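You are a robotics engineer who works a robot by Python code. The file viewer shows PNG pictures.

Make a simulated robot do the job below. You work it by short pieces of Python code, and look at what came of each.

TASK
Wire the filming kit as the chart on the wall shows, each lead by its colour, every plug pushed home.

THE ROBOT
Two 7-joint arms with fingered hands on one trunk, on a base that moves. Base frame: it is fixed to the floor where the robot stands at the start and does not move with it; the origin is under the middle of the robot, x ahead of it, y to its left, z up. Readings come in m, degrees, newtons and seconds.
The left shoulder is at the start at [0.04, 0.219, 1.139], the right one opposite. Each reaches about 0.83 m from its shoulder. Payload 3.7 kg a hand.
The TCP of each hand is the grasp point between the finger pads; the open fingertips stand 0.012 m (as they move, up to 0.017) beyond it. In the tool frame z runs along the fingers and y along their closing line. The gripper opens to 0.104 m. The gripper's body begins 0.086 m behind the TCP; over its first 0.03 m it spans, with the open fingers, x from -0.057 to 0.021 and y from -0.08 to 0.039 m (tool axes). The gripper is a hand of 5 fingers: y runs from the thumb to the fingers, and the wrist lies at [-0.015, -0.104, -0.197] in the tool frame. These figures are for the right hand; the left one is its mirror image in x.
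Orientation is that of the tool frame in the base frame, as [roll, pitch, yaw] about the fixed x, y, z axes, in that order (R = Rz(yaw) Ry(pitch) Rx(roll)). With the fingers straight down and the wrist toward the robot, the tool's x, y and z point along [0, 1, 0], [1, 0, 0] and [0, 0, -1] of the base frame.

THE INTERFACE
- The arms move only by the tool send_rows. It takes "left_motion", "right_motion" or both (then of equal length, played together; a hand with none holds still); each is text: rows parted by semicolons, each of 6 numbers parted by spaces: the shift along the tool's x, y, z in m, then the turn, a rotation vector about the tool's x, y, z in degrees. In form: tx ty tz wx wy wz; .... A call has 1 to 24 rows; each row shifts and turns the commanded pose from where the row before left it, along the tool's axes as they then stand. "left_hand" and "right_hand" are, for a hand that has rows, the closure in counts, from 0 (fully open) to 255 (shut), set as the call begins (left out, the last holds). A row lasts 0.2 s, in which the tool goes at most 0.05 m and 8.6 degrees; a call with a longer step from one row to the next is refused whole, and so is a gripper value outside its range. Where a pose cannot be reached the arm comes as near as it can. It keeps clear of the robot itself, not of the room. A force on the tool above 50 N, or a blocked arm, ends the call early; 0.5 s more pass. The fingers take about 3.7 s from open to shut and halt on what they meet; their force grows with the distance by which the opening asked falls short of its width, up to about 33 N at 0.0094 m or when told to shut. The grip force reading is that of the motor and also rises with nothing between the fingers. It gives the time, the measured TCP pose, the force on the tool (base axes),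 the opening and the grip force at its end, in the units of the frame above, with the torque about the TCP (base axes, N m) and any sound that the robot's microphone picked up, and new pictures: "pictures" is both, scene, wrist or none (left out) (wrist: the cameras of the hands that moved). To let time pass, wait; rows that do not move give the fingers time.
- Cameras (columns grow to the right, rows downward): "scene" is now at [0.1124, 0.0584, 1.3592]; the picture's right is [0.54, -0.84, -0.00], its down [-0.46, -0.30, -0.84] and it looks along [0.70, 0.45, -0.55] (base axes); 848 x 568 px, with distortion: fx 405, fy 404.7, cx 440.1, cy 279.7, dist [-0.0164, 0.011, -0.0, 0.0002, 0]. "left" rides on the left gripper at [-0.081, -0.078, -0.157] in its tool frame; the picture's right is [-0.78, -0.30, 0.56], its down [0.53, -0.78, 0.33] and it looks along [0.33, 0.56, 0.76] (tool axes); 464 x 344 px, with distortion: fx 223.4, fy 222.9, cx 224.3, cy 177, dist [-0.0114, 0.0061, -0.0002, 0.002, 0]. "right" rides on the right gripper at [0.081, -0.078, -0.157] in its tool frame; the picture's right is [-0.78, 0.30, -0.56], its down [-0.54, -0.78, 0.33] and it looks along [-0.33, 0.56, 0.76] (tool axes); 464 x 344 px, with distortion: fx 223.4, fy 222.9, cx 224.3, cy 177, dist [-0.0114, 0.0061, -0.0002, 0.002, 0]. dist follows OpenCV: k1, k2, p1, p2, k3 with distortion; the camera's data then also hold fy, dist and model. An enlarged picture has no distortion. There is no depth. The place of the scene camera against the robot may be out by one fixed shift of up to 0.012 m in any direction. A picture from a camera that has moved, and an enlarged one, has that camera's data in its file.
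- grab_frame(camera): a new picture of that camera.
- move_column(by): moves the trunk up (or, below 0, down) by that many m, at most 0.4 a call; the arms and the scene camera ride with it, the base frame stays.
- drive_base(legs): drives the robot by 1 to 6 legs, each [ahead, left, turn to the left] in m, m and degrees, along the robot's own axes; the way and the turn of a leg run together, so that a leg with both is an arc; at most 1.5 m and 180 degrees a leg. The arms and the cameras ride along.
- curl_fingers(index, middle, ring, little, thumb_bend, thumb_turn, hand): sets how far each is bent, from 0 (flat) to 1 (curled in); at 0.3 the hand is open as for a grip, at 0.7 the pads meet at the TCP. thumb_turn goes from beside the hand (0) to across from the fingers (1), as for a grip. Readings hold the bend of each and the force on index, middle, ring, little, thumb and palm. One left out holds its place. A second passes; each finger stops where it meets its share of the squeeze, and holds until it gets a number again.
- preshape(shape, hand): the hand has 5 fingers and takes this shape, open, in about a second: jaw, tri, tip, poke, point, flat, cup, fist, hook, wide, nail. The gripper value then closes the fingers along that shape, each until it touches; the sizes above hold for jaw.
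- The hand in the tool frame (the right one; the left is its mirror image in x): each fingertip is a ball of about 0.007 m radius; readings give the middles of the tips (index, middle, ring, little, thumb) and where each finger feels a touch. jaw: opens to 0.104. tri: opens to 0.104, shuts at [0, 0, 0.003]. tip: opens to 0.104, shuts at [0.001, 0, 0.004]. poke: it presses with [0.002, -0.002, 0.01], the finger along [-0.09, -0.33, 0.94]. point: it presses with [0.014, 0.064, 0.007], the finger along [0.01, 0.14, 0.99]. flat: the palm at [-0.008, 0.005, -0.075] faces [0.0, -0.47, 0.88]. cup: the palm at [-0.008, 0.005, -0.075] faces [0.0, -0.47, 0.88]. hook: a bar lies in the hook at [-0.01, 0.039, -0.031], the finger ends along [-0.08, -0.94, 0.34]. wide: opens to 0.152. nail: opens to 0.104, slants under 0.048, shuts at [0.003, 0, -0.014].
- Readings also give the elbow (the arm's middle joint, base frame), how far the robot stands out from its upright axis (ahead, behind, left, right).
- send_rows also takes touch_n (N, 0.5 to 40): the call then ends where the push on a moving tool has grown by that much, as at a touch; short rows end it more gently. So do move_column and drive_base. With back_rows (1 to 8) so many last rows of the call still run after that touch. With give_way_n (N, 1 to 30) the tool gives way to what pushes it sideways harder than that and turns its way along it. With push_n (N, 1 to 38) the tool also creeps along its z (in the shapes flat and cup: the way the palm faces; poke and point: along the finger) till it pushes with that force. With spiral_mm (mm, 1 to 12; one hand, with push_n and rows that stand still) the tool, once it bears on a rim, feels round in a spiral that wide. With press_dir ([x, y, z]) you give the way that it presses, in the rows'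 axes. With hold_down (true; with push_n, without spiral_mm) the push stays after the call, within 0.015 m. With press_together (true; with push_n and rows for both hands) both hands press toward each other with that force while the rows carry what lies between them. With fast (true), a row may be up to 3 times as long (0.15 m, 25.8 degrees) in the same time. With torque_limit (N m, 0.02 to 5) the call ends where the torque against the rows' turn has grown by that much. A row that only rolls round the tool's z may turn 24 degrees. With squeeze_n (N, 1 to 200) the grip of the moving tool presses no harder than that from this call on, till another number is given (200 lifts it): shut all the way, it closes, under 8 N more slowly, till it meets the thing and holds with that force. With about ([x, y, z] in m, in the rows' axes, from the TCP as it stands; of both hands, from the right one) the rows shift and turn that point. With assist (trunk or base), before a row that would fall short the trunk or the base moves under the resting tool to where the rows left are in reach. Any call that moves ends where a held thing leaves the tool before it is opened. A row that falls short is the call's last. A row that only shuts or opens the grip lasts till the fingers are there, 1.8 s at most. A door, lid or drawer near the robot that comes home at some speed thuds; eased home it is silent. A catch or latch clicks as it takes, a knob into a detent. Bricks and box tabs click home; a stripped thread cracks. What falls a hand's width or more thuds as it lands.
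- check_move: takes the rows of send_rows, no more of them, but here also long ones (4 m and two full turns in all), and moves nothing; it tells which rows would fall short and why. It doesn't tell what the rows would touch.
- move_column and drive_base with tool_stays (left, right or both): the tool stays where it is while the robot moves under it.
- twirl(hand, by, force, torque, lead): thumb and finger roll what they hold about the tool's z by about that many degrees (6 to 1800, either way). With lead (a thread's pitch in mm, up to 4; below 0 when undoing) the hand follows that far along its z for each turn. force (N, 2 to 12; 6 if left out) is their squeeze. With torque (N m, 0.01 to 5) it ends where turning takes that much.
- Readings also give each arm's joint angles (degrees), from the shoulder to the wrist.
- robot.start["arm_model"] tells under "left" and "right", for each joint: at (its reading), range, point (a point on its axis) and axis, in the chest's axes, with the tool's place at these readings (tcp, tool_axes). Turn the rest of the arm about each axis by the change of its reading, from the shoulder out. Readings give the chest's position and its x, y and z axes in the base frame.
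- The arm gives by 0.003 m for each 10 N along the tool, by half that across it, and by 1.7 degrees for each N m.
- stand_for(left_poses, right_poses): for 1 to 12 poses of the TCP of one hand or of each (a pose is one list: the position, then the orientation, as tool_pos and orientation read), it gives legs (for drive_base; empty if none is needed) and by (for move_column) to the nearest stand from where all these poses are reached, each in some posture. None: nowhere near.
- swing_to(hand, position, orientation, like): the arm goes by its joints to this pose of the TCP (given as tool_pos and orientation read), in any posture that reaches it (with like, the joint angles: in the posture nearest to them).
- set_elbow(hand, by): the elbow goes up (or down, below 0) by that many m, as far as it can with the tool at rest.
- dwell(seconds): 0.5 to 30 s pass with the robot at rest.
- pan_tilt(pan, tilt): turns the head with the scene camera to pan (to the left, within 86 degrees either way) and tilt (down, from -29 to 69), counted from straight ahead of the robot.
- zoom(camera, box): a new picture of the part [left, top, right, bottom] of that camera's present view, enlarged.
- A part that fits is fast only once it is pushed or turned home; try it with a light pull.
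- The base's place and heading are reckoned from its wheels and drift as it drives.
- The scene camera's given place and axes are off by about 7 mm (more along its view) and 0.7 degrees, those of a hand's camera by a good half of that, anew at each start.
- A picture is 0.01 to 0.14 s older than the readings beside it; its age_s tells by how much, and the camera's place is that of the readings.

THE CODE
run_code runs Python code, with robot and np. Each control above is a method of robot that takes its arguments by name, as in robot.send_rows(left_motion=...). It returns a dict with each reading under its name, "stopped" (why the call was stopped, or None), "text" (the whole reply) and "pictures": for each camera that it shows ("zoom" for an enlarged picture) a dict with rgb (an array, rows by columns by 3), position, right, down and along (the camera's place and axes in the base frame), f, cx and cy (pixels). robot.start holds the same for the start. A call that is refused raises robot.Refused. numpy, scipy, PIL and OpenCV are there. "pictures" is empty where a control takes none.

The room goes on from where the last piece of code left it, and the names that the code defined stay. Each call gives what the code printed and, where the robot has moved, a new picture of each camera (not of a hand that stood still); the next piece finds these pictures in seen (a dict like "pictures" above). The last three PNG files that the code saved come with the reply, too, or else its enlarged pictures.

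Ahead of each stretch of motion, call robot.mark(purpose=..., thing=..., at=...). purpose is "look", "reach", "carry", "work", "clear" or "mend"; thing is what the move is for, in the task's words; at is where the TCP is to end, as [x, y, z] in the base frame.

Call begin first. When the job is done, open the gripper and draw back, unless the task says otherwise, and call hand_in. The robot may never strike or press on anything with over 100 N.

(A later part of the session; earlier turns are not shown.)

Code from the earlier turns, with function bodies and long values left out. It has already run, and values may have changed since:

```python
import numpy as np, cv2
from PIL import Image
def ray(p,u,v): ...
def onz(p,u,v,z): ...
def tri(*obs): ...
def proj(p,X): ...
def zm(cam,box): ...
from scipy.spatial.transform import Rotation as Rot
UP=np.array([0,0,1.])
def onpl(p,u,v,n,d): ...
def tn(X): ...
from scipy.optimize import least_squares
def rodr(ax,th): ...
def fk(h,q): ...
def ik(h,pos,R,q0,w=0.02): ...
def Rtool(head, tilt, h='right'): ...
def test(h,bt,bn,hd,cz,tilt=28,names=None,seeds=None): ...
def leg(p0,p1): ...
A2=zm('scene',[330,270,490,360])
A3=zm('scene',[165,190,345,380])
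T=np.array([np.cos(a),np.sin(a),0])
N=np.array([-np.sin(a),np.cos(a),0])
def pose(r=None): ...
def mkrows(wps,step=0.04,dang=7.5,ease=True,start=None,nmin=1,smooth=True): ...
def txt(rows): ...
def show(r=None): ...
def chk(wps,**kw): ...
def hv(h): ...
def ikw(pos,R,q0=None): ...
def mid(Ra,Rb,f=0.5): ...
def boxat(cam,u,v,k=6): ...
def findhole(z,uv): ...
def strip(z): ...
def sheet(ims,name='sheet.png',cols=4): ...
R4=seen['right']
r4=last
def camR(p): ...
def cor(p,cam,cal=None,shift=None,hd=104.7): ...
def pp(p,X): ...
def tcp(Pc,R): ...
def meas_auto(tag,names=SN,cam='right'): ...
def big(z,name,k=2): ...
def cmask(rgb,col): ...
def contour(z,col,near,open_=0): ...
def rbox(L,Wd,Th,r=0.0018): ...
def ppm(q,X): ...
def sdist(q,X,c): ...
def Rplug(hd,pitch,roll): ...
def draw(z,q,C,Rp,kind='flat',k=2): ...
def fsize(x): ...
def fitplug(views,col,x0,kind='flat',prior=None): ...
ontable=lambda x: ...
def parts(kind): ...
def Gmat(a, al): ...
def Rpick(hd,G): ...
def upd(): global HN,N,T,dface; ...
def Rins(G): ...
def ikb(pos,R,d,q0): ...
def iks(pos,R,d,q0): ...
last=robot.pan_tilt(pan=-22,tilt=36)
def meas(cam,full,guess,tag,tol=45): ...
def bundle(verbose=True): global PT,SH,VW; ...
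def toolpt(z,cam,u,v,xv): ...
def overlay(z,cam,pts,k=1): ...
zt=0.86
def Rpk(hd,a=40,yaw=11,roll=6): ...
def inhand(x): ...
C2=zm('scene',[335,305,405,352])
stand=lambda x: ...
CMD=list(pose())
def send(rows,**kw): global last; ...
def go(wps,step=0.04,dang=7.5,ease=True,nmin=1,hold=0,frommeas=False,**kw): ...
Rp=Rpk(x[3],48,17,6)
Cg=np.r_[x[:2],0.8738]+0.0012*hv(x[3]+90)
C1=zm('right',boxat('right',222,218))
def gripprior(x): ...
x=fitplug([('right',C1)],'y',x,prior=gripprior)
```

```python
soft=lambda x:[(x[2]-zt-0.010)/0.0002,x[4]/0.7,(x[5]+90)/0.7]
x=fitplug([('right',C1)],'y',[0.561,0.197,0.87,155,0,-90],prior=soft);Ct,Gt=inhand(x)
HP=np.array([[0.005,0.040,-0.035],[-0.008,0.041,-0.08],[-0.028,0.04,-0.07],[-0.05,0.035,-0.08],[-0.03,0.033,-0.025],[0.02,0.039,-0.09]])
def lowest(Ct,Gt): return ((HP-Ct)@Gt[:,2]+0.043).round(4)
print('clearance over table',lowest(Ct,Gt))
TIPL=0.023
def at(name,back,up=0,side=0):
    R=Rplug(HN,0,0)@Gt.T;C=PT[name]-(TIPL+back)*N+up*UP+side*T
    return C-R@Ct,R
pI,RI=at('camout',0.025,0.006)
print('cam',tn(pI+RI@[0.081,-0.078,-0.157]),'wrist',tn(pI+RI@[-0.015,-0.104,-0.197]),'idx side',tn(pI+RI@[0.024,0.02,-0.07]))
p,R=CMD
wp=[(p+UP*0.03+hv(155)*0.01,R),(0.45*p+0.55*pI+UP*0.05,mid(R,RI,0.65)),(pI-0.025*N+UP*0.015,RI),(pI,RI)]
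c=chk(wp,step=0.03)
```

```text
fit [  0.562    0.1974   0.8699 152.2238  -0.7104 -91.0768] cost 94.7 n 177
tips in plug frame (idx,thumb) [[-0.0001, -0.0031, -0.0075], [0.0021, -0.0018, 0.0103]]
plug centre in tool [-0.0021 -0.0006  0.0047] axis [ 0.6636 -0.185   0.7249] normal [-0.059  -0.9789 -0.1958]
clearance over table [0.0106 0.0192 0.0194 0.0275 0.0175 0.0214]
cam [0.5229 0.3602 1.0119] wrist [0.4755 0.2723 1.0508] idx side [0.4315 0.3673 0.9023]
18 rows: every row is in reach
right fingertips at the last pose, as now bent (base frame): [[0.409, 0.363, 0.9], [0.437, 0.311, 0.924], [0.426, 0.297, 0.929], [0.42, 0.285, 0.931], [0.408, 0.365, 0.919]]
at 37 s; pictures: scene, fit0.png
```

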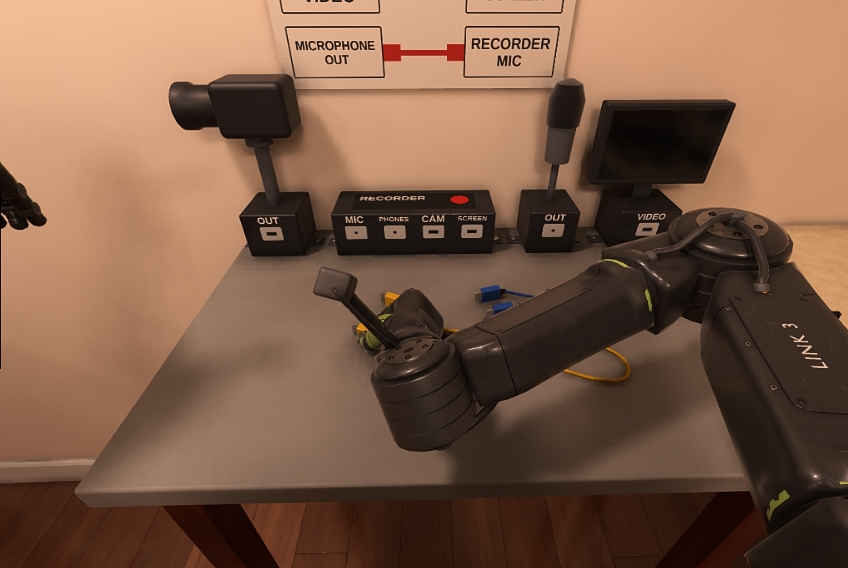

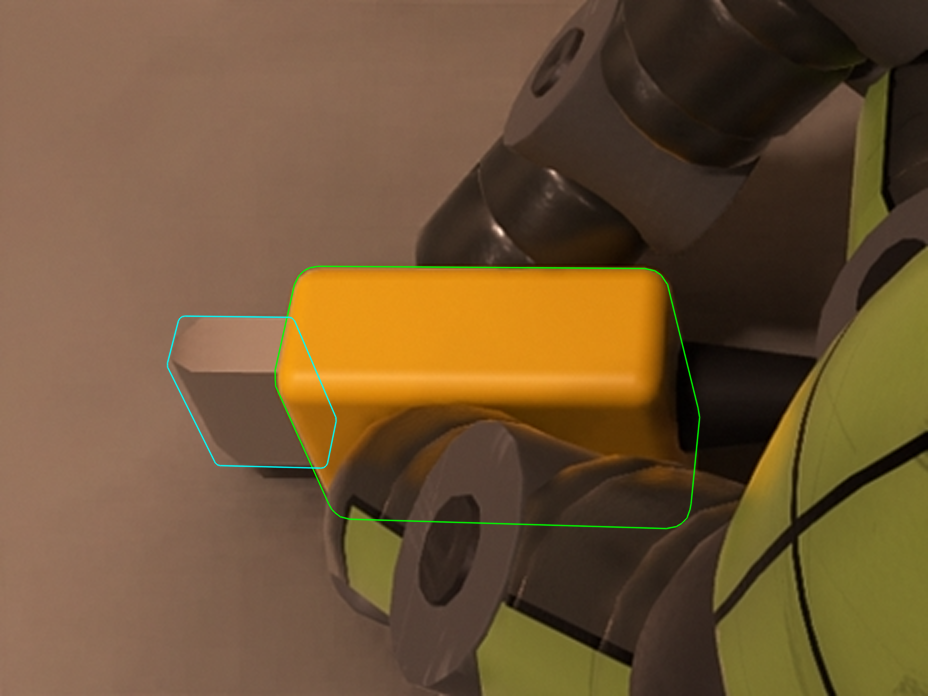

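```python
pI,RI=at('camout',0.014,0.002)
wp=[(p+UP*0.03+hv(170)*0.02,mid(R,RI,0.08)),(np.array([0.45,0.26,0.945]),mid(R,RI,0.65)),(pI-0.03*N+UP*0.018,RI),(pI,RI)]
robot.mark(purpose='carry',thing='yellow lead, first plug to CAMERA OUT',at=[float(v) for v in at('camout',-0.009)[0]])
go(wp,step=0.03)
def views(name,cams=('right','scene','left')):
    p,R=pose();C=p+R@(Ct+Gt[:,0]*0.014);out={}
    for cam in cams:
        full=robot.grab_frame(camera=cam)['pictures'][cam];u,v=proj(cor(full,cam),C)[0]
        out[cam]=zm(cam,boxat(cam,u,v,9 if cam=='scene' else (4.5 if cam=='right' else 6)))
    for cam,z in out.items():
        k=1 if cam=='scene' else 2;q=cor(z,cam);im=draw(z,q,p+R@Ct,R@Gt,KIND,k)
        if name: u,v=pp(q,PT[name]);cv2.drawMarker(im,(int(round(u*k+(k-1)/2)),int(round(v*k+(k-1)/2))),(255,0,255),cv2.MARKER_CROSS,11,1)
        Image.fromarray(im).save(f'v_{cam}.png')
    return out
KIND='flat';V=views('camout')
```

```text
t 41.1 stopped None | pos [0.4108, 0.3705, 0.9052] ori [-101.4, 3.6, 35.0] | F [-0.2, -0.2, -0.4] M [0.0, 0.0, -0.01]
  gap 0.0055 grip 17.6 ff [16.8, 0.0, 0.1, 0.1, 16.6, 0.0] q [79.0, 11.6, -62.5, 69.8, -129.0, 71.7, 33.0]
  tips [0.0006, 0.007, 0.004] [-0.0007, -0.012, 0.0033]
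  * right_touch: [[0.001, 0.005, 0.0031], -, -, -, [0.0011, -0.0079, 0.0039]]
  * right joints allow a turn about the tool's z of: [170.0, -130.0]
  meas-cmd (t,n,z mm) [-0.4 -1.4 -0.4] deg [-0.2  0.1 -0. ]
at 41 s; pictures: scene, right, v_right.png, v_scene.png, v_left.png
```

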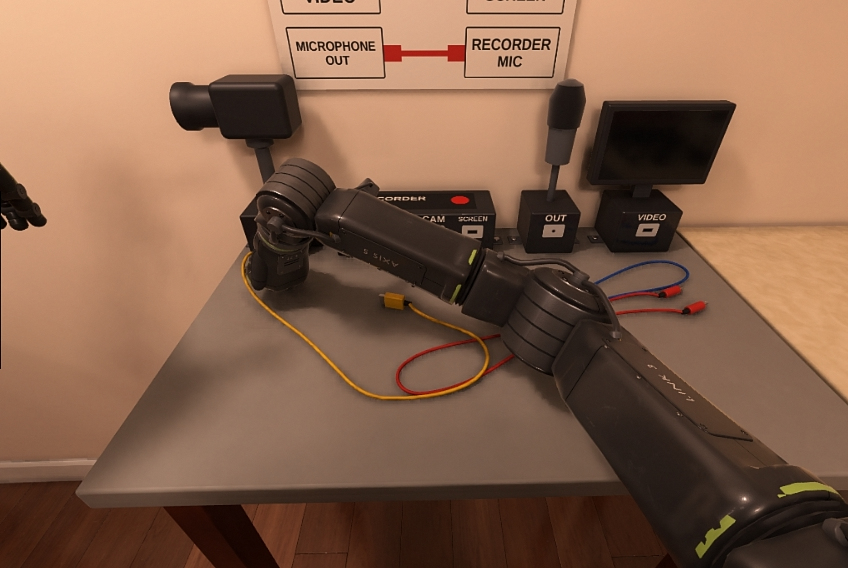

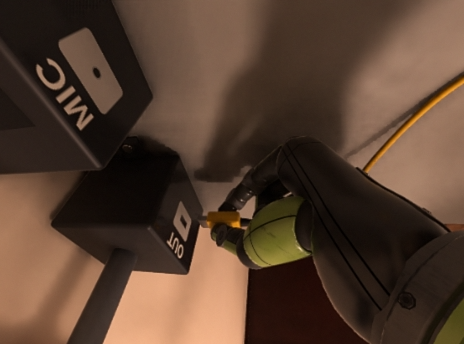

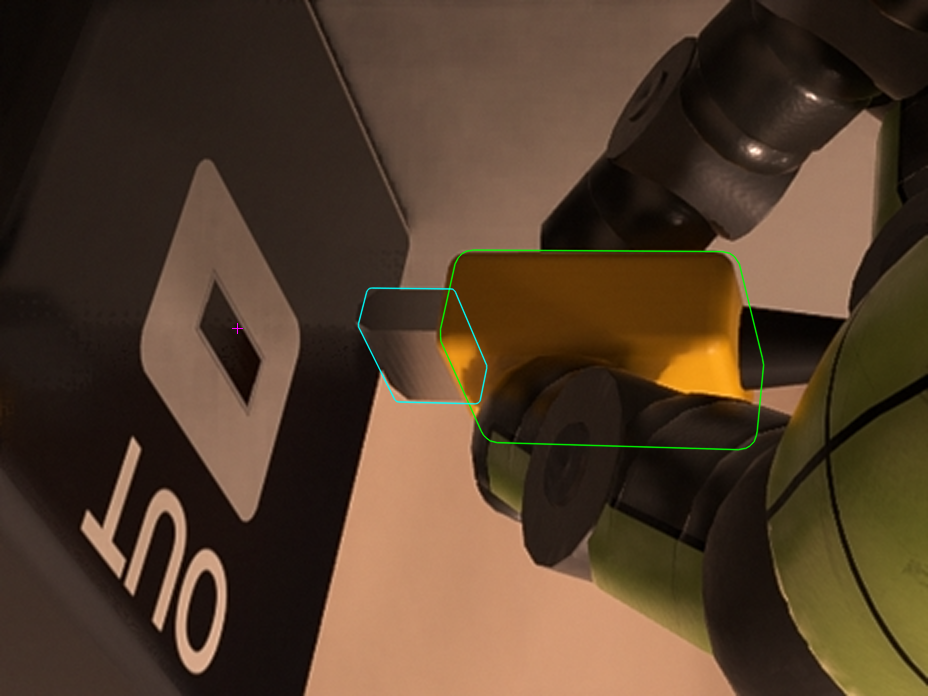

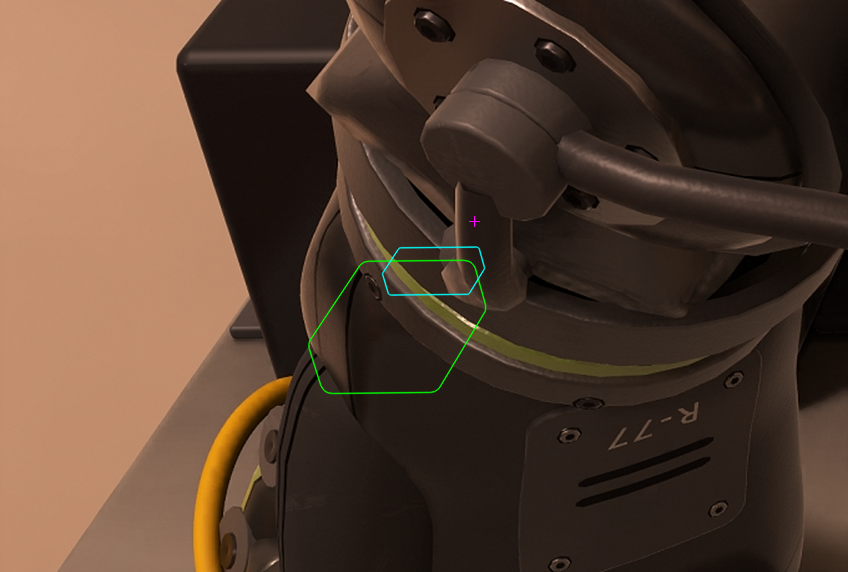

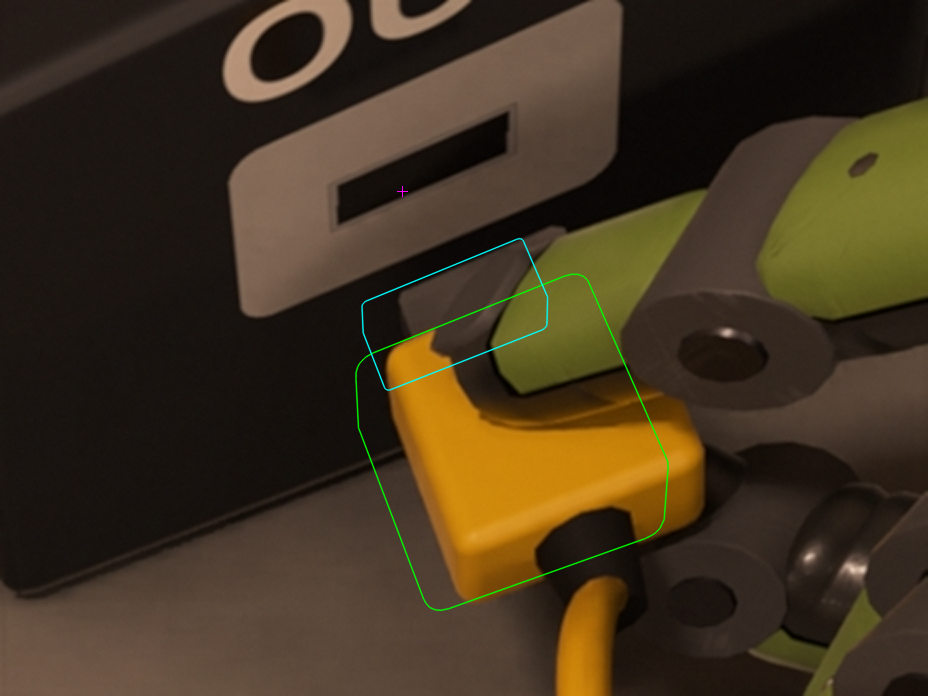

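```python
def cmask(rgb,col):
    r,g,b=[cv2.GaussianBlur(rgb[...,i].astype(np.float32),(0,0),0.6) for i in range(3)]
    if col=='y': m=(b<0.30*r)&(g>0.42*r)&(g<0.8*r)&(r>60)
    if col=='b': m=(b>1.15*r)&(b>25)
    if col=='r': m=(g<0.40*r)&(b<0.40*r)&(r>55)
    return m
ims=meas_auto('r9',['camout','mic'])+meas_auto('l9',['camout'],'left')+meas_auto('s9',['screen','micout','video'],'scene');bundle()
def anchored(z,cam,name,uv=None):
    q=cor(z,cam)
    if uv is None:
        b=findhole(z,pp(q,PT[name]));uv=b[1:3];print(cam,'hole',np.round(b[:3],1))
    o,d=ray(q,*uv);e=PT[name]-o;q['position']=o+(e-d*(e@d));return q
def fitrel(V,name,col,cams,uvs={},sig=(1.0,1.0,1.0)):
    p,R=pose();C0=p+R@Ct;R0_=R@Gt;B=parts(KIND)[0];VV=[]
    for cam in cams:
        q=anchored(V[cam],cam,name,uvs.get(cam));VV.append((q,contour(V[cam],col,pp(q,C0))))
    def f(x):
        X=B@(Rot.from_rotvec(x[3:],degrees=True).as_matrix()@R0_).T+C0+x[:3]/1000;d=np.concatenate([sdist(q,X,c) for q,c in VV])
        return np.r_[np.where(d>0,1.5,-1)*fs*np.sqrt(d**2/(fs**2+d**2)),x[:3]/0.7,3*x[3:]/np.array(sig)]
    x=np.zeros(6)
    for fs in (8,4,1.5): x=least_squares(f,x).x
    C=C0+x[:3]/1000;Rp_=Rot.from_rotvec(x[3:],degrees=True).as_matrix()@R0_
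    for cam,(q,c) in zip(cams,VV): Image.fromarray(draw(V[cam],q,C,Rp_,KIND,1 if cam=='scene' else 2)).save(f'f_{cam}.png')
    e=tn(C+Rp_[:,0]*TIPL-PT[name])*1000
    print('shift from dead reckoning',np.round(tn(x[:3]),1),np.round(tn(x[3:]),1),'| tip-socket (t,n,z mm)',np.round(e,1),'| yaw,pitch,roll',np.round(Rot.from_matrix(Rp_).as_euler('ZYX',degrees=True)*[1,-1,1]-[HN,0,0],1))
    return C,Rp_
sheet(ims);C,Rp_=fitrel(V,'camout','y',['right','left'])
```

```text
right r9 camout:10 mic:40
left l9 camout:16
scene s9 screen:3 micout:3 video:3
   known right [ 0.6 -0.3]
cost 28.2 172 right [-0.0021 -0.0018 -0.0012 -0.001  -0.0037  0.001 ] od [ 0.0015 -0.0061 -0.0115  0.0001 -0.0009  0.0006] HN 83.28
camout [0.4101 0.4126 0.904 ] [0.359  0.4578 0.904 ] [0.7 0.9 0.7]
mic [0.5447 0.3967 0.904 ] [0.4945 0.4577 0.904 ] [0.6 0.8 0.7]
phones [0.6064 0.3894 0.904 ] [0.5567 0.4577 0.904 ] [0.6 0.9 0.7]
cam [0.668  0.3822 0.904 ] [0.6187 0.4578 0.904 ] [0.7 0.9 0.7]
screen [0.7296 0.3749 0.904 ] [0.6807 0.4577 0.904 ] [0.8 1.  0.7]
micout [0.8606 0.3595 0.904 ] [0.8126 0.4577 0.904 ] [1.1 1.2 0.7]
video [1.0142 0.3414 0.904 ] [0.9673 0.4577 0.904 ] [1.6 1.5 0.8]
right hole [  0.8 114.8 171. ]
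left hole [  9.7 212.1  83.6]
shift from dead reckoning [-0.5  0.7 -0.7] [ 0.7 -0.5  0.6] | tip-socket (t,n,z mm) [  0.2 -16.    0.5] | yaw,pitch,roll [ 0.6  0.5 -0.4]
at 41 s; pictures: sheet.png, f_right.png, f_left.png
```

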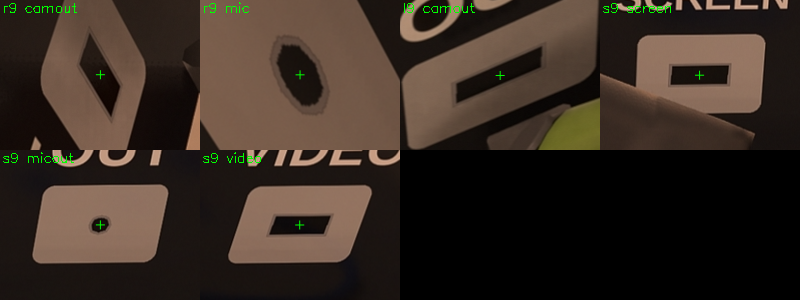

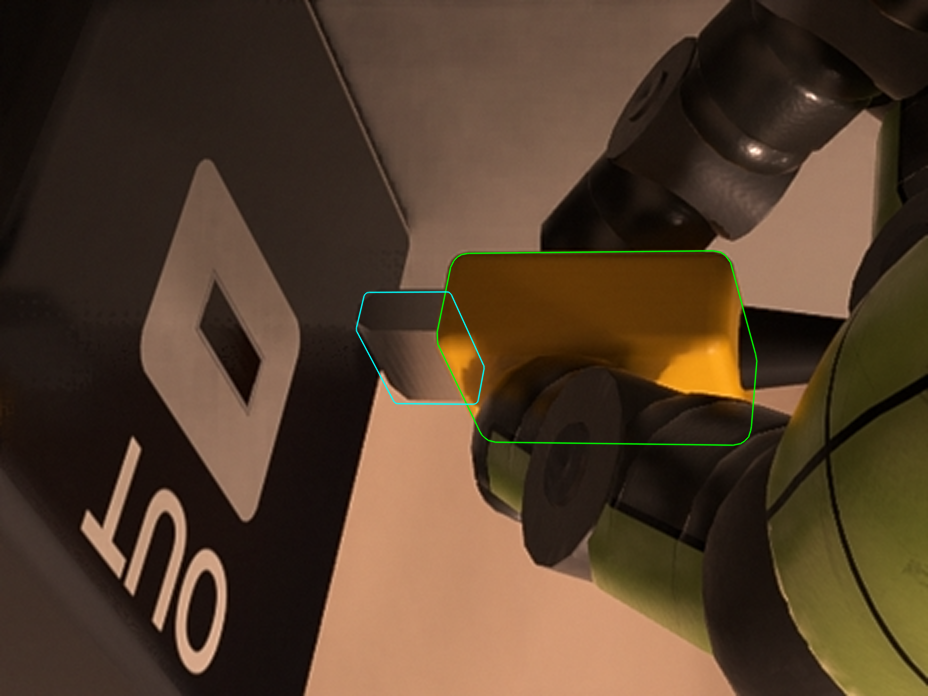

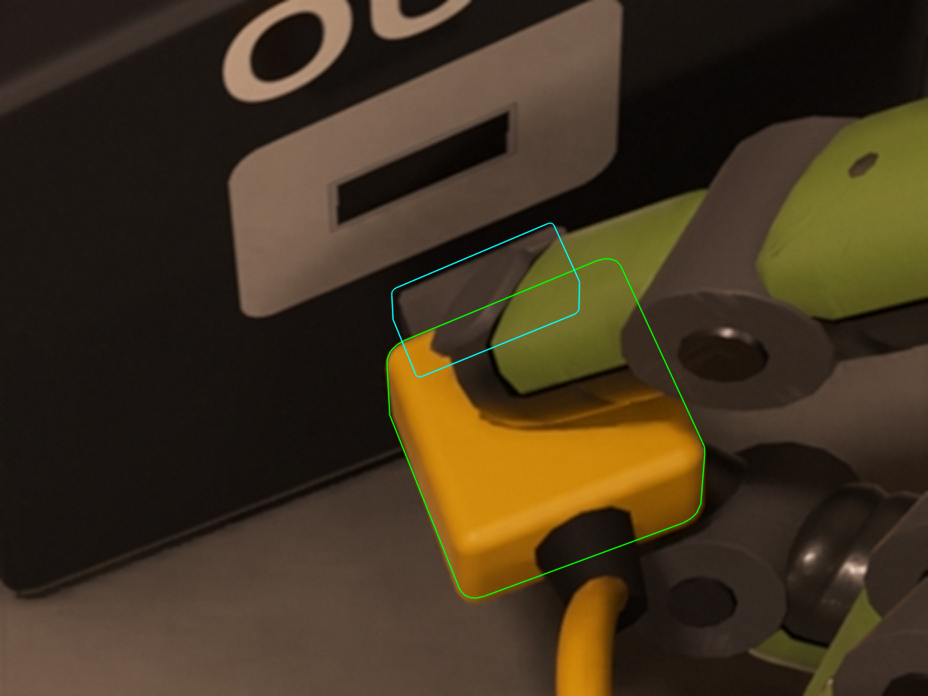

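```python
def setinhand(C,Rp_):
    global Ct,Gt
    p,R=pose();Ct=R.T@(C-p);Gt=R.T@Rp_
def tipoff(name):
    p,R=pose();return tn(p+R@(Ct+Gt[:,0]*TIPL)-PT[name])
setinhand(C,Rp_)
p,R=CMD;e=tipoff('camout');corr=-e[0]*T-e[2]*UP
robot.mark(purpose='work',thing='yellow plug into CAMERA OUT',at=[float(v) for v in p+corr+N*(0.009-e[1])])
go([(p+corr+N*0.008,R),(p+corr+N*(0.0105-e[1]),R)],step=0.003,touch_n=8)
print(tipoff('camout'),tn(np.array(last['right_contact_force'])))
V=views('camout',('right','left'))
```

```text
t 43.7 stopped stopped in row 10 (right hand): the force on the tool changed by as much as was asked; the commanded pose now lies on the row's line, as far along as the tool got | pos [0.4134, 0.3897, 0.9039] ori [-101.5, 3.6, 35.3] | F [-0.2, -3.0, 0.3] M [0.03, 0.02, 0.01]
  gap 0.0055 grip 18.0 ff [17.1, 0.0, 0.0, 0.0, 17.6, 0.0] q [79.9, 10.4, -62.1, 63.8, -127.3, 69.4, 28.4]
  tips [0.0006, 0.007, 0.004] [-0.0002, -0.011, 0.0026]
  * right_touch: [[0.0005, 0.0045, 0.0037], -, -, -, [-0.0002, -0.007, 0.0033]]
  * right joints allow a turn about the tool's z of: [170.0, -120.0]
  * stopped in row 10 (right hand): the force on the tool changed by as much as was asked; the commanded pose now lies on the row's line, as far along as the tool got
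  meas-cmd (t,n,z mm) [ 0.1 -8.4 -1.1] deg [-0.3  0.   0.3]
[ 0.0003  0.0034 -0.0008] [ 0.1525 -3.0028  0.3   ]
at 44 s; pictures: scene, right, v_right.png, v_left.png
```

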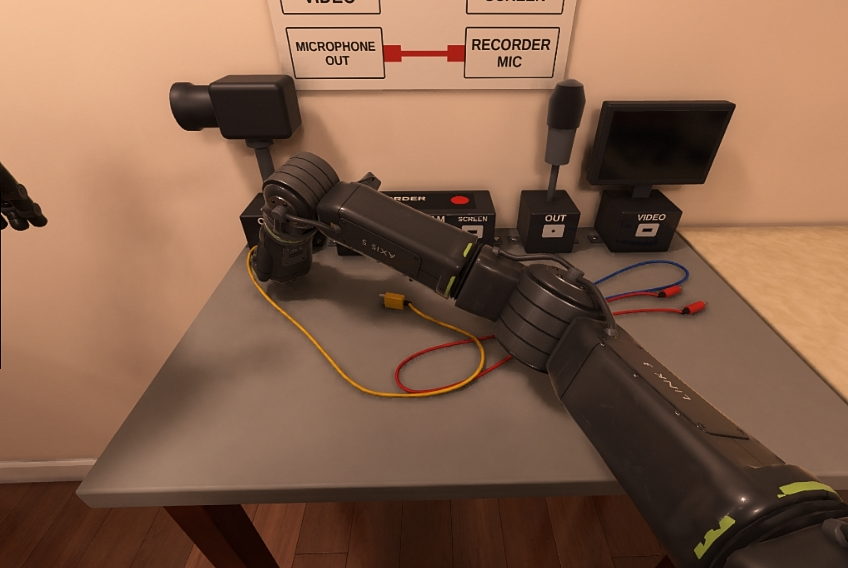

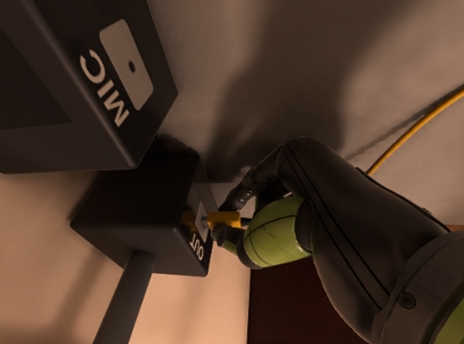

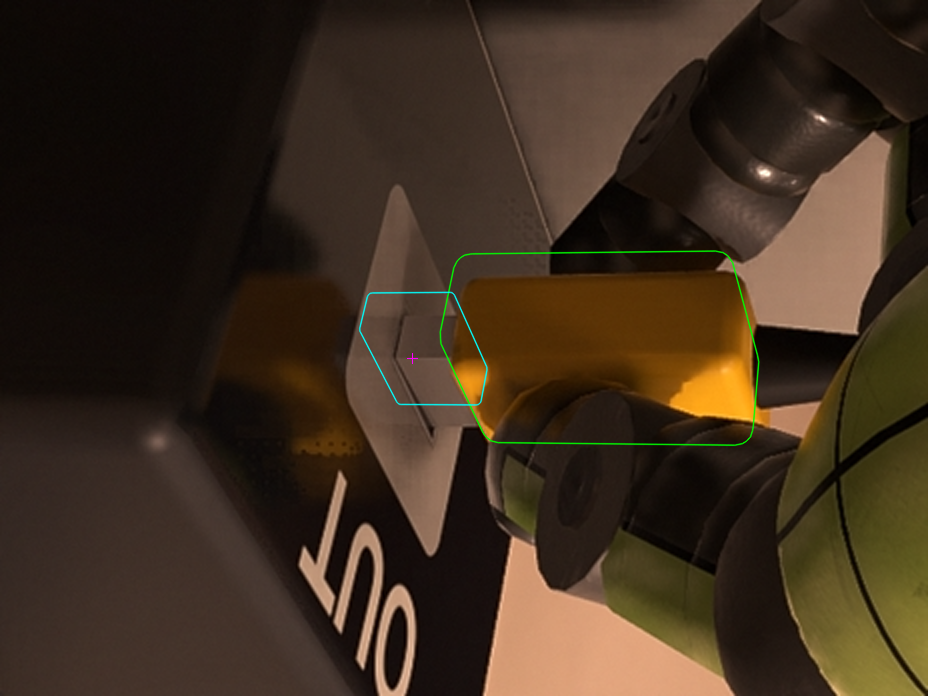

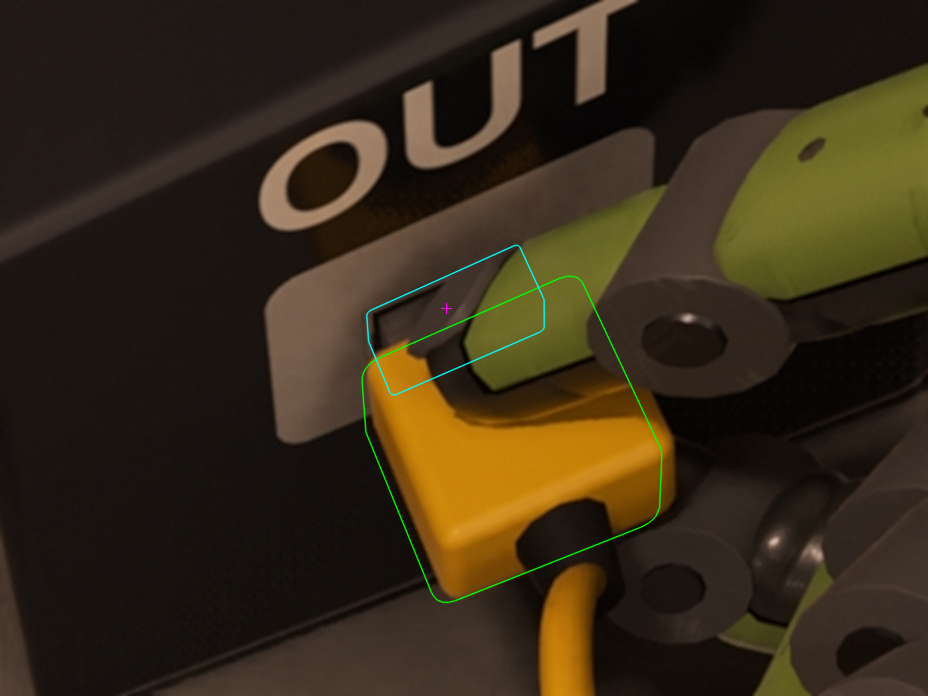

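```python
p4,Rt4=pose(r4);MR=Rt4.T@camR(R4);MP=Rt4.T@(R4['position']-p4);print(MP)
def pose_cam(z):
    R=camR(z)@MR.T;return z['position']-R@MP,R
pc,Rc=pose_cam(V['right']);p,R=pose();print(tn(pc-p)*1000,tn(Rot.from_matrix(Rc@R.T).as_rotvec(degrees=True)),{k:v for k,v in strip(V['right']).items()})
def refresh():
    z=robot.grab_frame(camera='right')['pictures']['right'];pc,Rc=pose_cam(z)
    last['right_tool_pos']=[round(float(v),5) for v in pc];last['right_orientation']=[round(float(v),3) for v in Rot.from_matrix(Rc).as_euler('xyz',degrees=True)]
refresh();print(tipoff('camout'))
g=robot.grab_frame(camera='right');print(g['text'])
V=views('camout',('right','left'))
```

```text
[ 0.0805 -0.0777 -0.1554]
[-0.4378 -1.2485  1.7217] [-0.0467  0.0812  0.1674] {'position': array([0.5633, 0.3277, 1.0073]), 'right': array([-0.2905, -0.948 , -0.1304]), 'down': array([-0.6771,  0.1074,  0.728 ]), 'along': array([-0.6761,  0.2998, -0.6731]), 'f': 1002.9, 'cx': 303.7, 'cy': -18.1, 'age_s': 0.035}
[-0.0002  0.0021  0.0009]
taken
at 44 s; pictures: v_right.png, v_left.png
```

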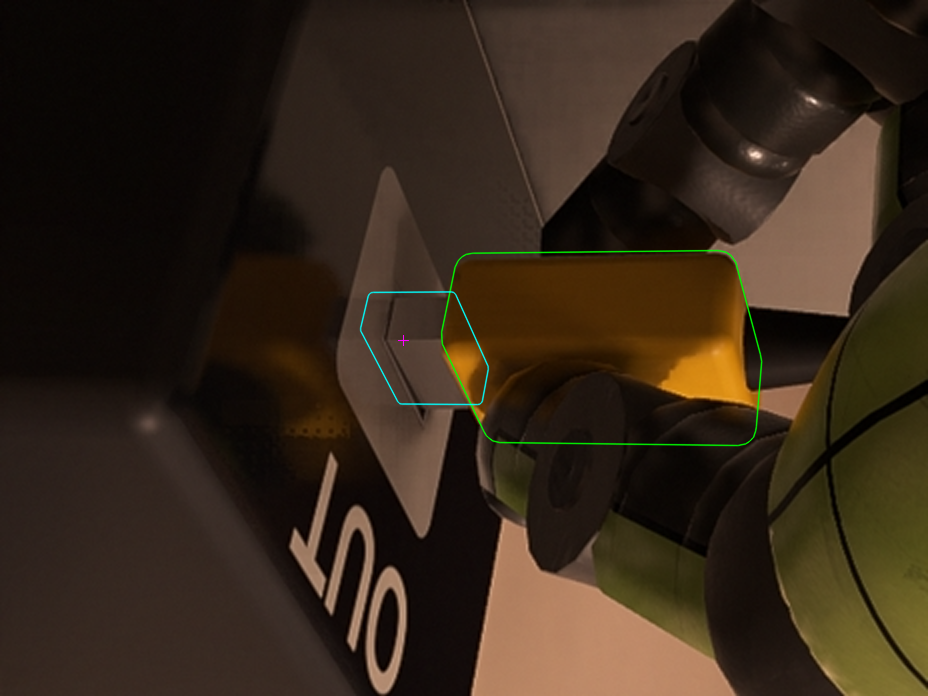

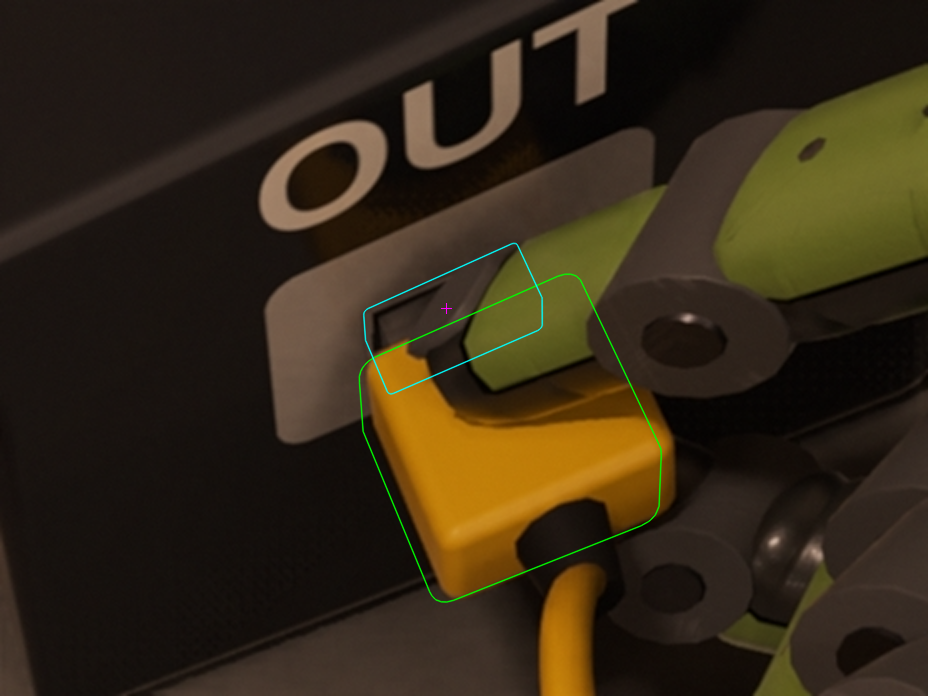

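```python
def push(dist,step=0.002,vec=None,**kw):
    p,R=pose();n=max(1,int(np.ceil(abs(dist)/step-1e-6)));d=R.T@((N if vec is None else vec)*dist/n)
    r=send([np.r_[d,0,0,0]]*n,**kw);print('  F(t,n,z)',tn(np.array(r['right_contact_force'])).round(1));return r
push(0.012,touch_n=17,squeeze_n=28,right_hand=255)
print(tipoff('camout'))
V=views('camout',('right','left'))
```

```text
t 45.3 stopped None | pos [0.4156, 0.3941, 0.905] ori [-101.7, 3.9, 35.2] | F [3.1, -16.3, 0.4] M [-0.04, 0.07, 0.09]
  gap 0.003 grip 27.9 ff [26.9, 0.0, 0.0, 0.1, 29.3, 0.1] q [80.2, 9.9, -61.8, 61.5, -126.5, 68.9, 27.0]
  tips [0.0014, 0.0105, 0.0054] [-0.0035, -0.0076, 0.0009]
  * right_touch: [[-0.0005, 0.007, 0.0031], -, -, -, [-0.0032, -0.0029, 0.0024]]
  * right joints allow a turn about the tool's z of: [170.0, -120.0]
  meas-cmd (t,n,z mm) [ 1.6 -7.4  1.1] deg [-0.3  0.1 -0.1]
  F(t,n,z) [  5.  -15.8   0.4]
[0.0021 0.008  0.0001]
at 45 s; pictures: scene, right, v_right.png, v_left.png
```

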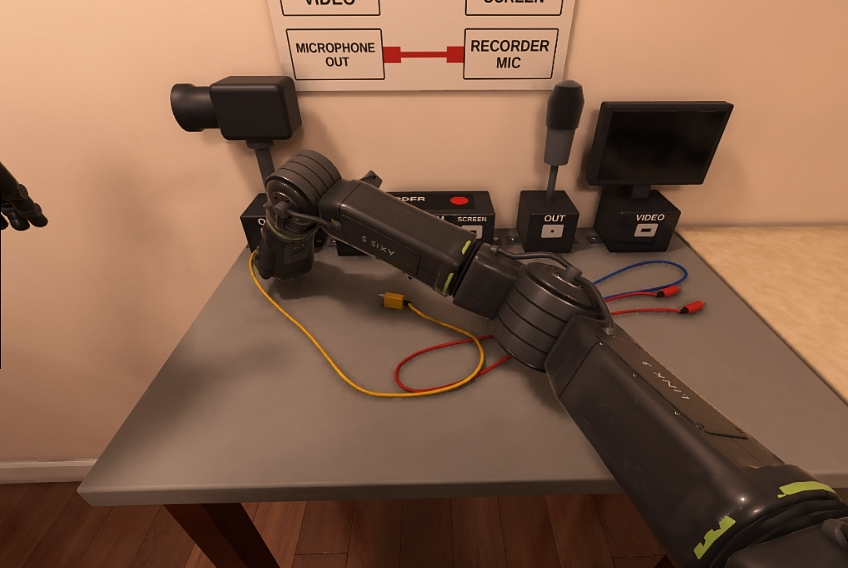

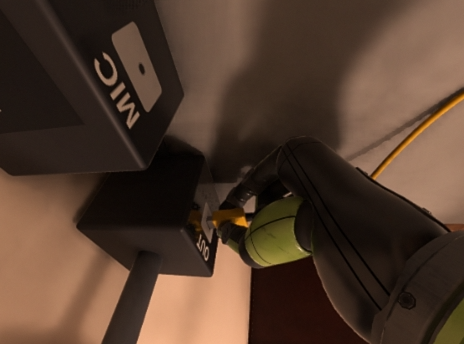

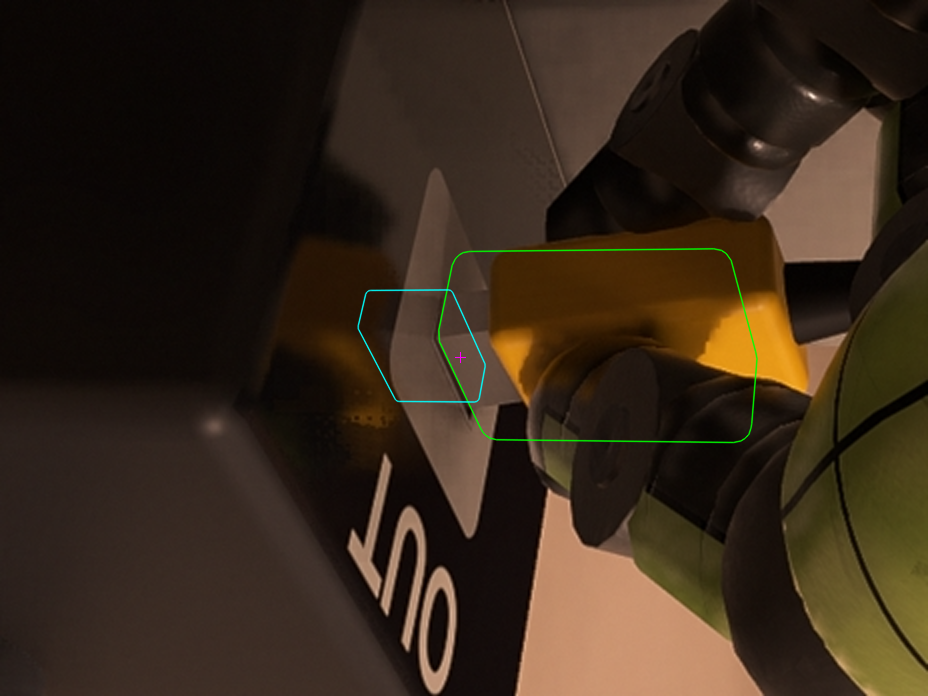

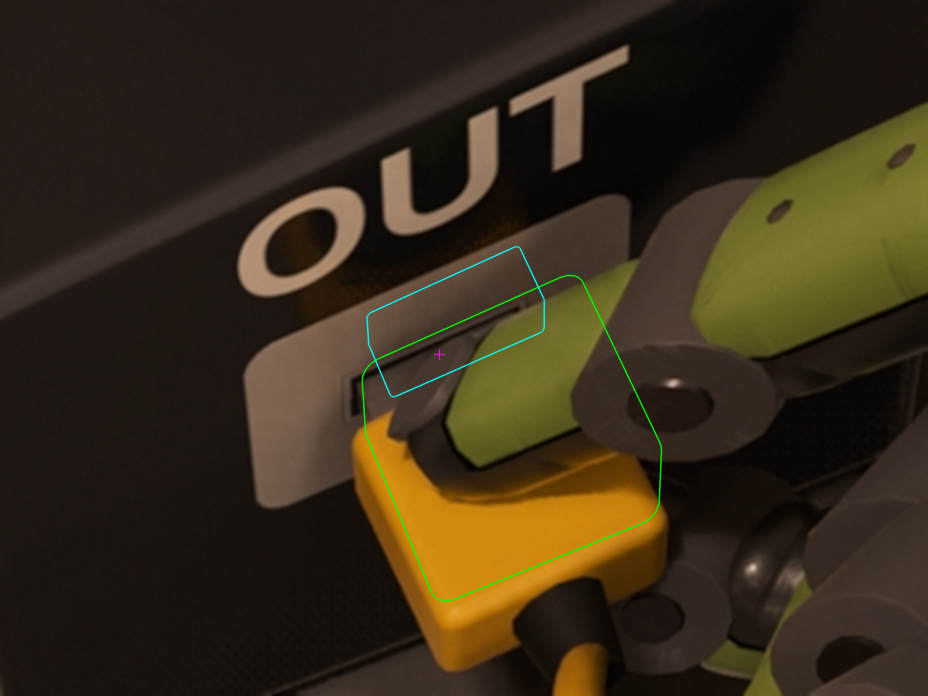

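```python
GT,GZ=np.meshgrid(np.arange(-0.03,0.03,0.000125),np.arange(0.032,-0.02,-0.000125))
def rect(z,q,name):
    X=PT[name]+GT.reshape(-1,1)*T+GZ.reshape(-1,1)*UP;uv=ppm(q,X).astype(np.float32).reshape(*GT.shape,2)
    return cv2.remap(z['rgb'],uv[...,0],uv[...,1],cv2.INTER_LINEAR,borderMode=cv2.BORDER_REPLICATE)
TPL={}
for n,z,uv in [('camout',A3,(487,474)),('mic',A2,(160.5,381.5)),('cam',A2,(540,314.5)),('screen',A2,(719,283.5))]:
    uv=findhole(z,uv)[1:3];TPL[n]=rect(z,anchored(z,'scene',n,uv),n)
full=robot.grab_frame(camera='scene')['pictures']['scene']
for n in ('micout','video'):
    z=zm('scene',boxat('scene',*proj(cor(full,'scene'),PT[n])[0]));TPL[n]=rect(z,anchored(z,'scene',n),n)
def grad(im):
    g=cv2.GaussianBlur(np.log(im[...,2].astype(np.float32)+12),(0,0),2.0);return np.dstack([cv2.Sobel(g,cv2.CV_32F,1,0),cv2.Sobel(g,cv2.CV_32F,0,1)])
_anch=anchored
def anchored(z,cam,name,uv=None):
    if uv is not None: return _anch(z,cam,name,uv)
    q=cor(z,cam);a=grad(rect(z,q,name));b=grad(TPL[name]);b[(abs(GT)<0.011)&(abs(GZ)<0.006)]=0;m=44
    c=cv2.matchTemplate(cv2.copyMakeBorder(a,m,m,m,m,cv2.BORDER_CONSTANT),b[40:-30,40:-40],cv2.TM_CCORR);c=c[40:40+2*m+1,40:40+2*m+1]
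    j,i=np.unravel_index(c.argmax(),c.shape);dt,dz=(i-m)*0.000125,-(j-m)*0.000125
    print(cam,'plate offset mm',dt*1000,dz*1000)
    return _anch(z,cam,name,pp(q,PT[name]+dt*T+dz*UP))
def fitrel(V,name,col,cams,uvs={},sig=(1.0,1.0,1.0),sp=0.7,x0=np.zeros(6)):
    p,R=pose();C0=p+R@Ct;R0_=R@Gt;B=parts(KIND)[0];VV=[];F=np.stack([T,N,UP],1)
    for cam in cams:
        q=anchored(V[cam],cam,name,uvs.get(cam));VV.append((q,contour(V[cam],col,pp(q,C0-0.006*N))))
    def f(x):
        X=B@(Rot.from_rotvec(F@x[3:],degrees=True).as_matrix()@R0_).T+C0+F@x[:3]/1000;d=np.concatenate([sdist(q,X,c) for q,c in VV])
        return np.r_[np.where(d>0,1.5,-1)*fs*np.sqrt(d**2/(fs**2+d**2)),x[:3]/sp,3*x[3:]/np.array(sig)]
    x=np.array(x0,float)
    for fs in (8,4,1.5): x=least_squares(f,x).x
    C=C0+F@x[:3]/1000;Rp_=Rot.from_rotvec(F@x[3:],degrees=True).as_matrix()@R0_
    for cam,(q,c) in zip(cams,VV):
        k=1 if cam=='scene' else 2;im=draw(V[cam],q,C,Rp_,KIND,k)
        for w,h in [(0.0178,0.0128)]:
            P=ppm(q,np.array([PT[name]+a*w*T+b*h*UP for a,b in[(-1,-1),(1,-1),(1,1),(-1,1)]]));cv2.polylines(im,[np.round(((P+0.5)*k-0.5)*16).astype(np.int32)],True,(255,0,255),1,cv2.LINE_AA,4)
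        Image.fromarray(im).save(f'f_{cam}.png')
    e=tn(C+Rp_[:,0]*TIPL-PT[name])*1000
    print('shift from dead reckoning',np.round(x,1),'| tip-socket (t,n,z mm)',np.round(e,1),'centre',np.round(tn(C-PT[name])*1000,1),'| yaw,pitch,roll',np.round(Rot.from_matrix(Rp_).as_euler('ZYX',degrees=True)*[1,-1,1]-[HN,0,0],1))
    return C,Rp_
sheet([cv2.resize(TPL[n],(240,208)) for n in TPL],cols=3)
C,Rp_=fitrel(V,'camout','y',['right','left'],sig=(8,8,8),sp=3,x0=[-1,-5,-2,8,0,0])
```

```text
scene hole [  2.6 421.5 287.2]
scene hole [  3.  419.7 287. ]
right plate offset mm 1.875 0.75
left plate offset mm -0.875 -0.625
shift from dead reckoning [-0.7 -5.  -2.7  9.   0.9  4.8] | tip-socket (t,n,z mm) [-0.5  2.7  1. ] centre [  1.7 -20.   -2.6] | yaw,pitch,roll [5.6 9.1 0. ]
at 45 s; pictures: sheet.png, f_right.png, f_left.png
```

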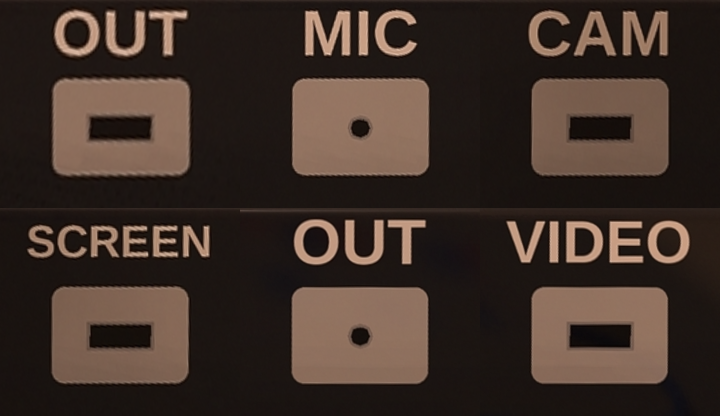

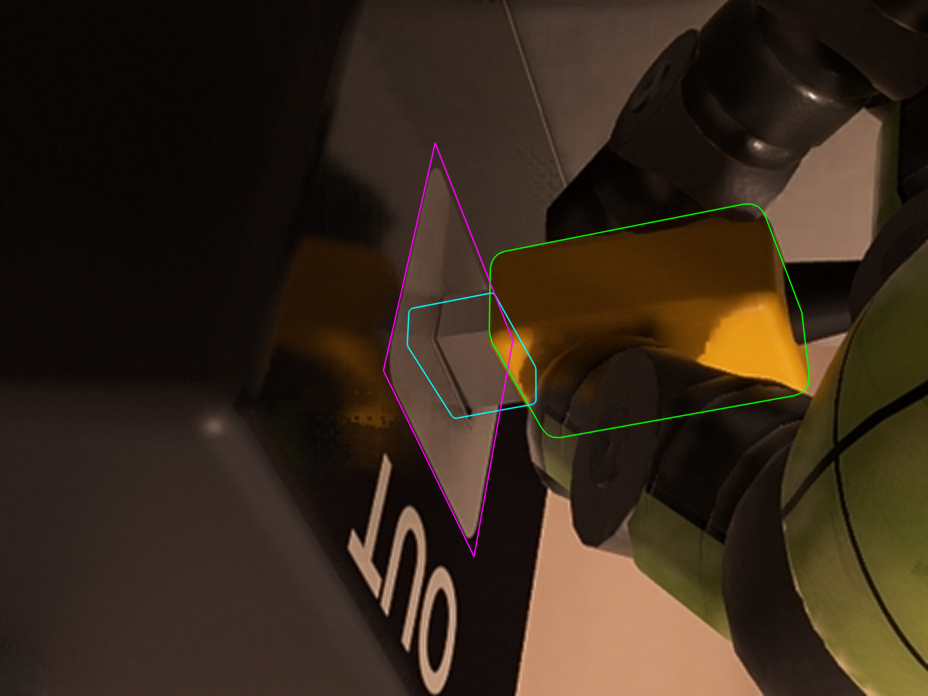

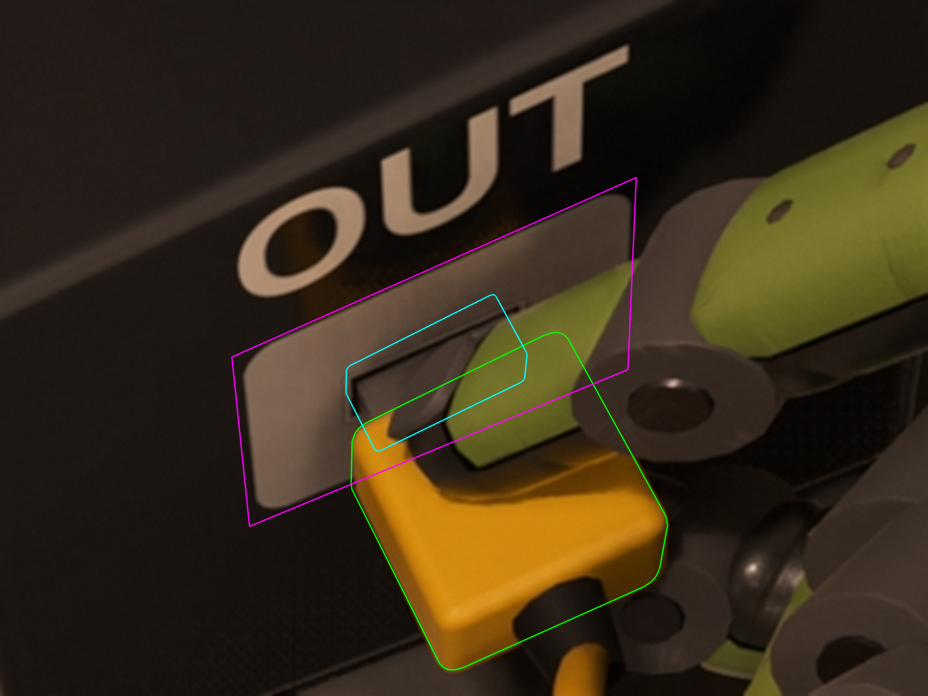

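```python
def nudge(dt,dn,dz,n=3,rot=None,**kw):
    p,R=pose();d=R.T@(dt*T+dn*N+dz*UP)/1000/n;w=np.zeros(3) if rot is None else R.T@(rot[0]*T+rot[1]*N+rot[2]*UP)/n
    r=send([np.r_[d,w]]*n,**kw);print('  F(t,n,z)',tn(np.array(r['right_contact_force'])).round(1),'M',tn(np.array(r['right_moment'])).round(2));return r
nudge(-3,0,3.2,4)
V=views('camout',('right','left'))
C,Rp_=fitrel(V,'camout','y',['right','left'],sig=(6,6,6),sp=3,x0=[-1,-4,-2,3,0,0])
```

```text
t 46.5 stopped None | pos [0.4139, 0.3943, 0.9062] ori [-101.9, 3.8, 35.1] | F [7.6, -17.1, -0.9] M [-0.11, 0.02, 0.03]
  gap 0.003 grip 28.1 ff [28.1, 0.1, 0.0, 0.1, 29.2, 0.0] q [80.7, 9.4, -61.8, 60.6, -126.3, 69.2, 26.8]
  tips [-0.0003, 0.0118, 0.0051] [-0.0042, -0.0056, 0.0012]
  * right_touch: [[-0.0001, 0.0091, 0.0042], -, -, -, [-0.0032, -0.0024, 0.0027]]
  * right joints allow a turn about the tool's z of: [170.0, -120.0]
  meas-cmd (t,n,z mm) [ 2.9 -7.3 -0.9] deg [-0.4 -0.1 -0.2]
  F(t,n,z) [  9.5 -16.1  -0.9] M [-0.11  0.01  0.03]
right plate offset mm -0.75 0.125
left plate offset mm 0.375 -0.5
shift from dead reckoning [ 0.4 -5.  -4.   8.6  1.   3.6] | tip-socket (t,n,z mm) [-0.6  2.7  0.8] centre [  1.1 -20.   -2.7] | yaw,pitch,roll [4.3 8.5 0. ]
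at 47 s; pictures: scene, v_left.png, f_right.png, f_left.png
```

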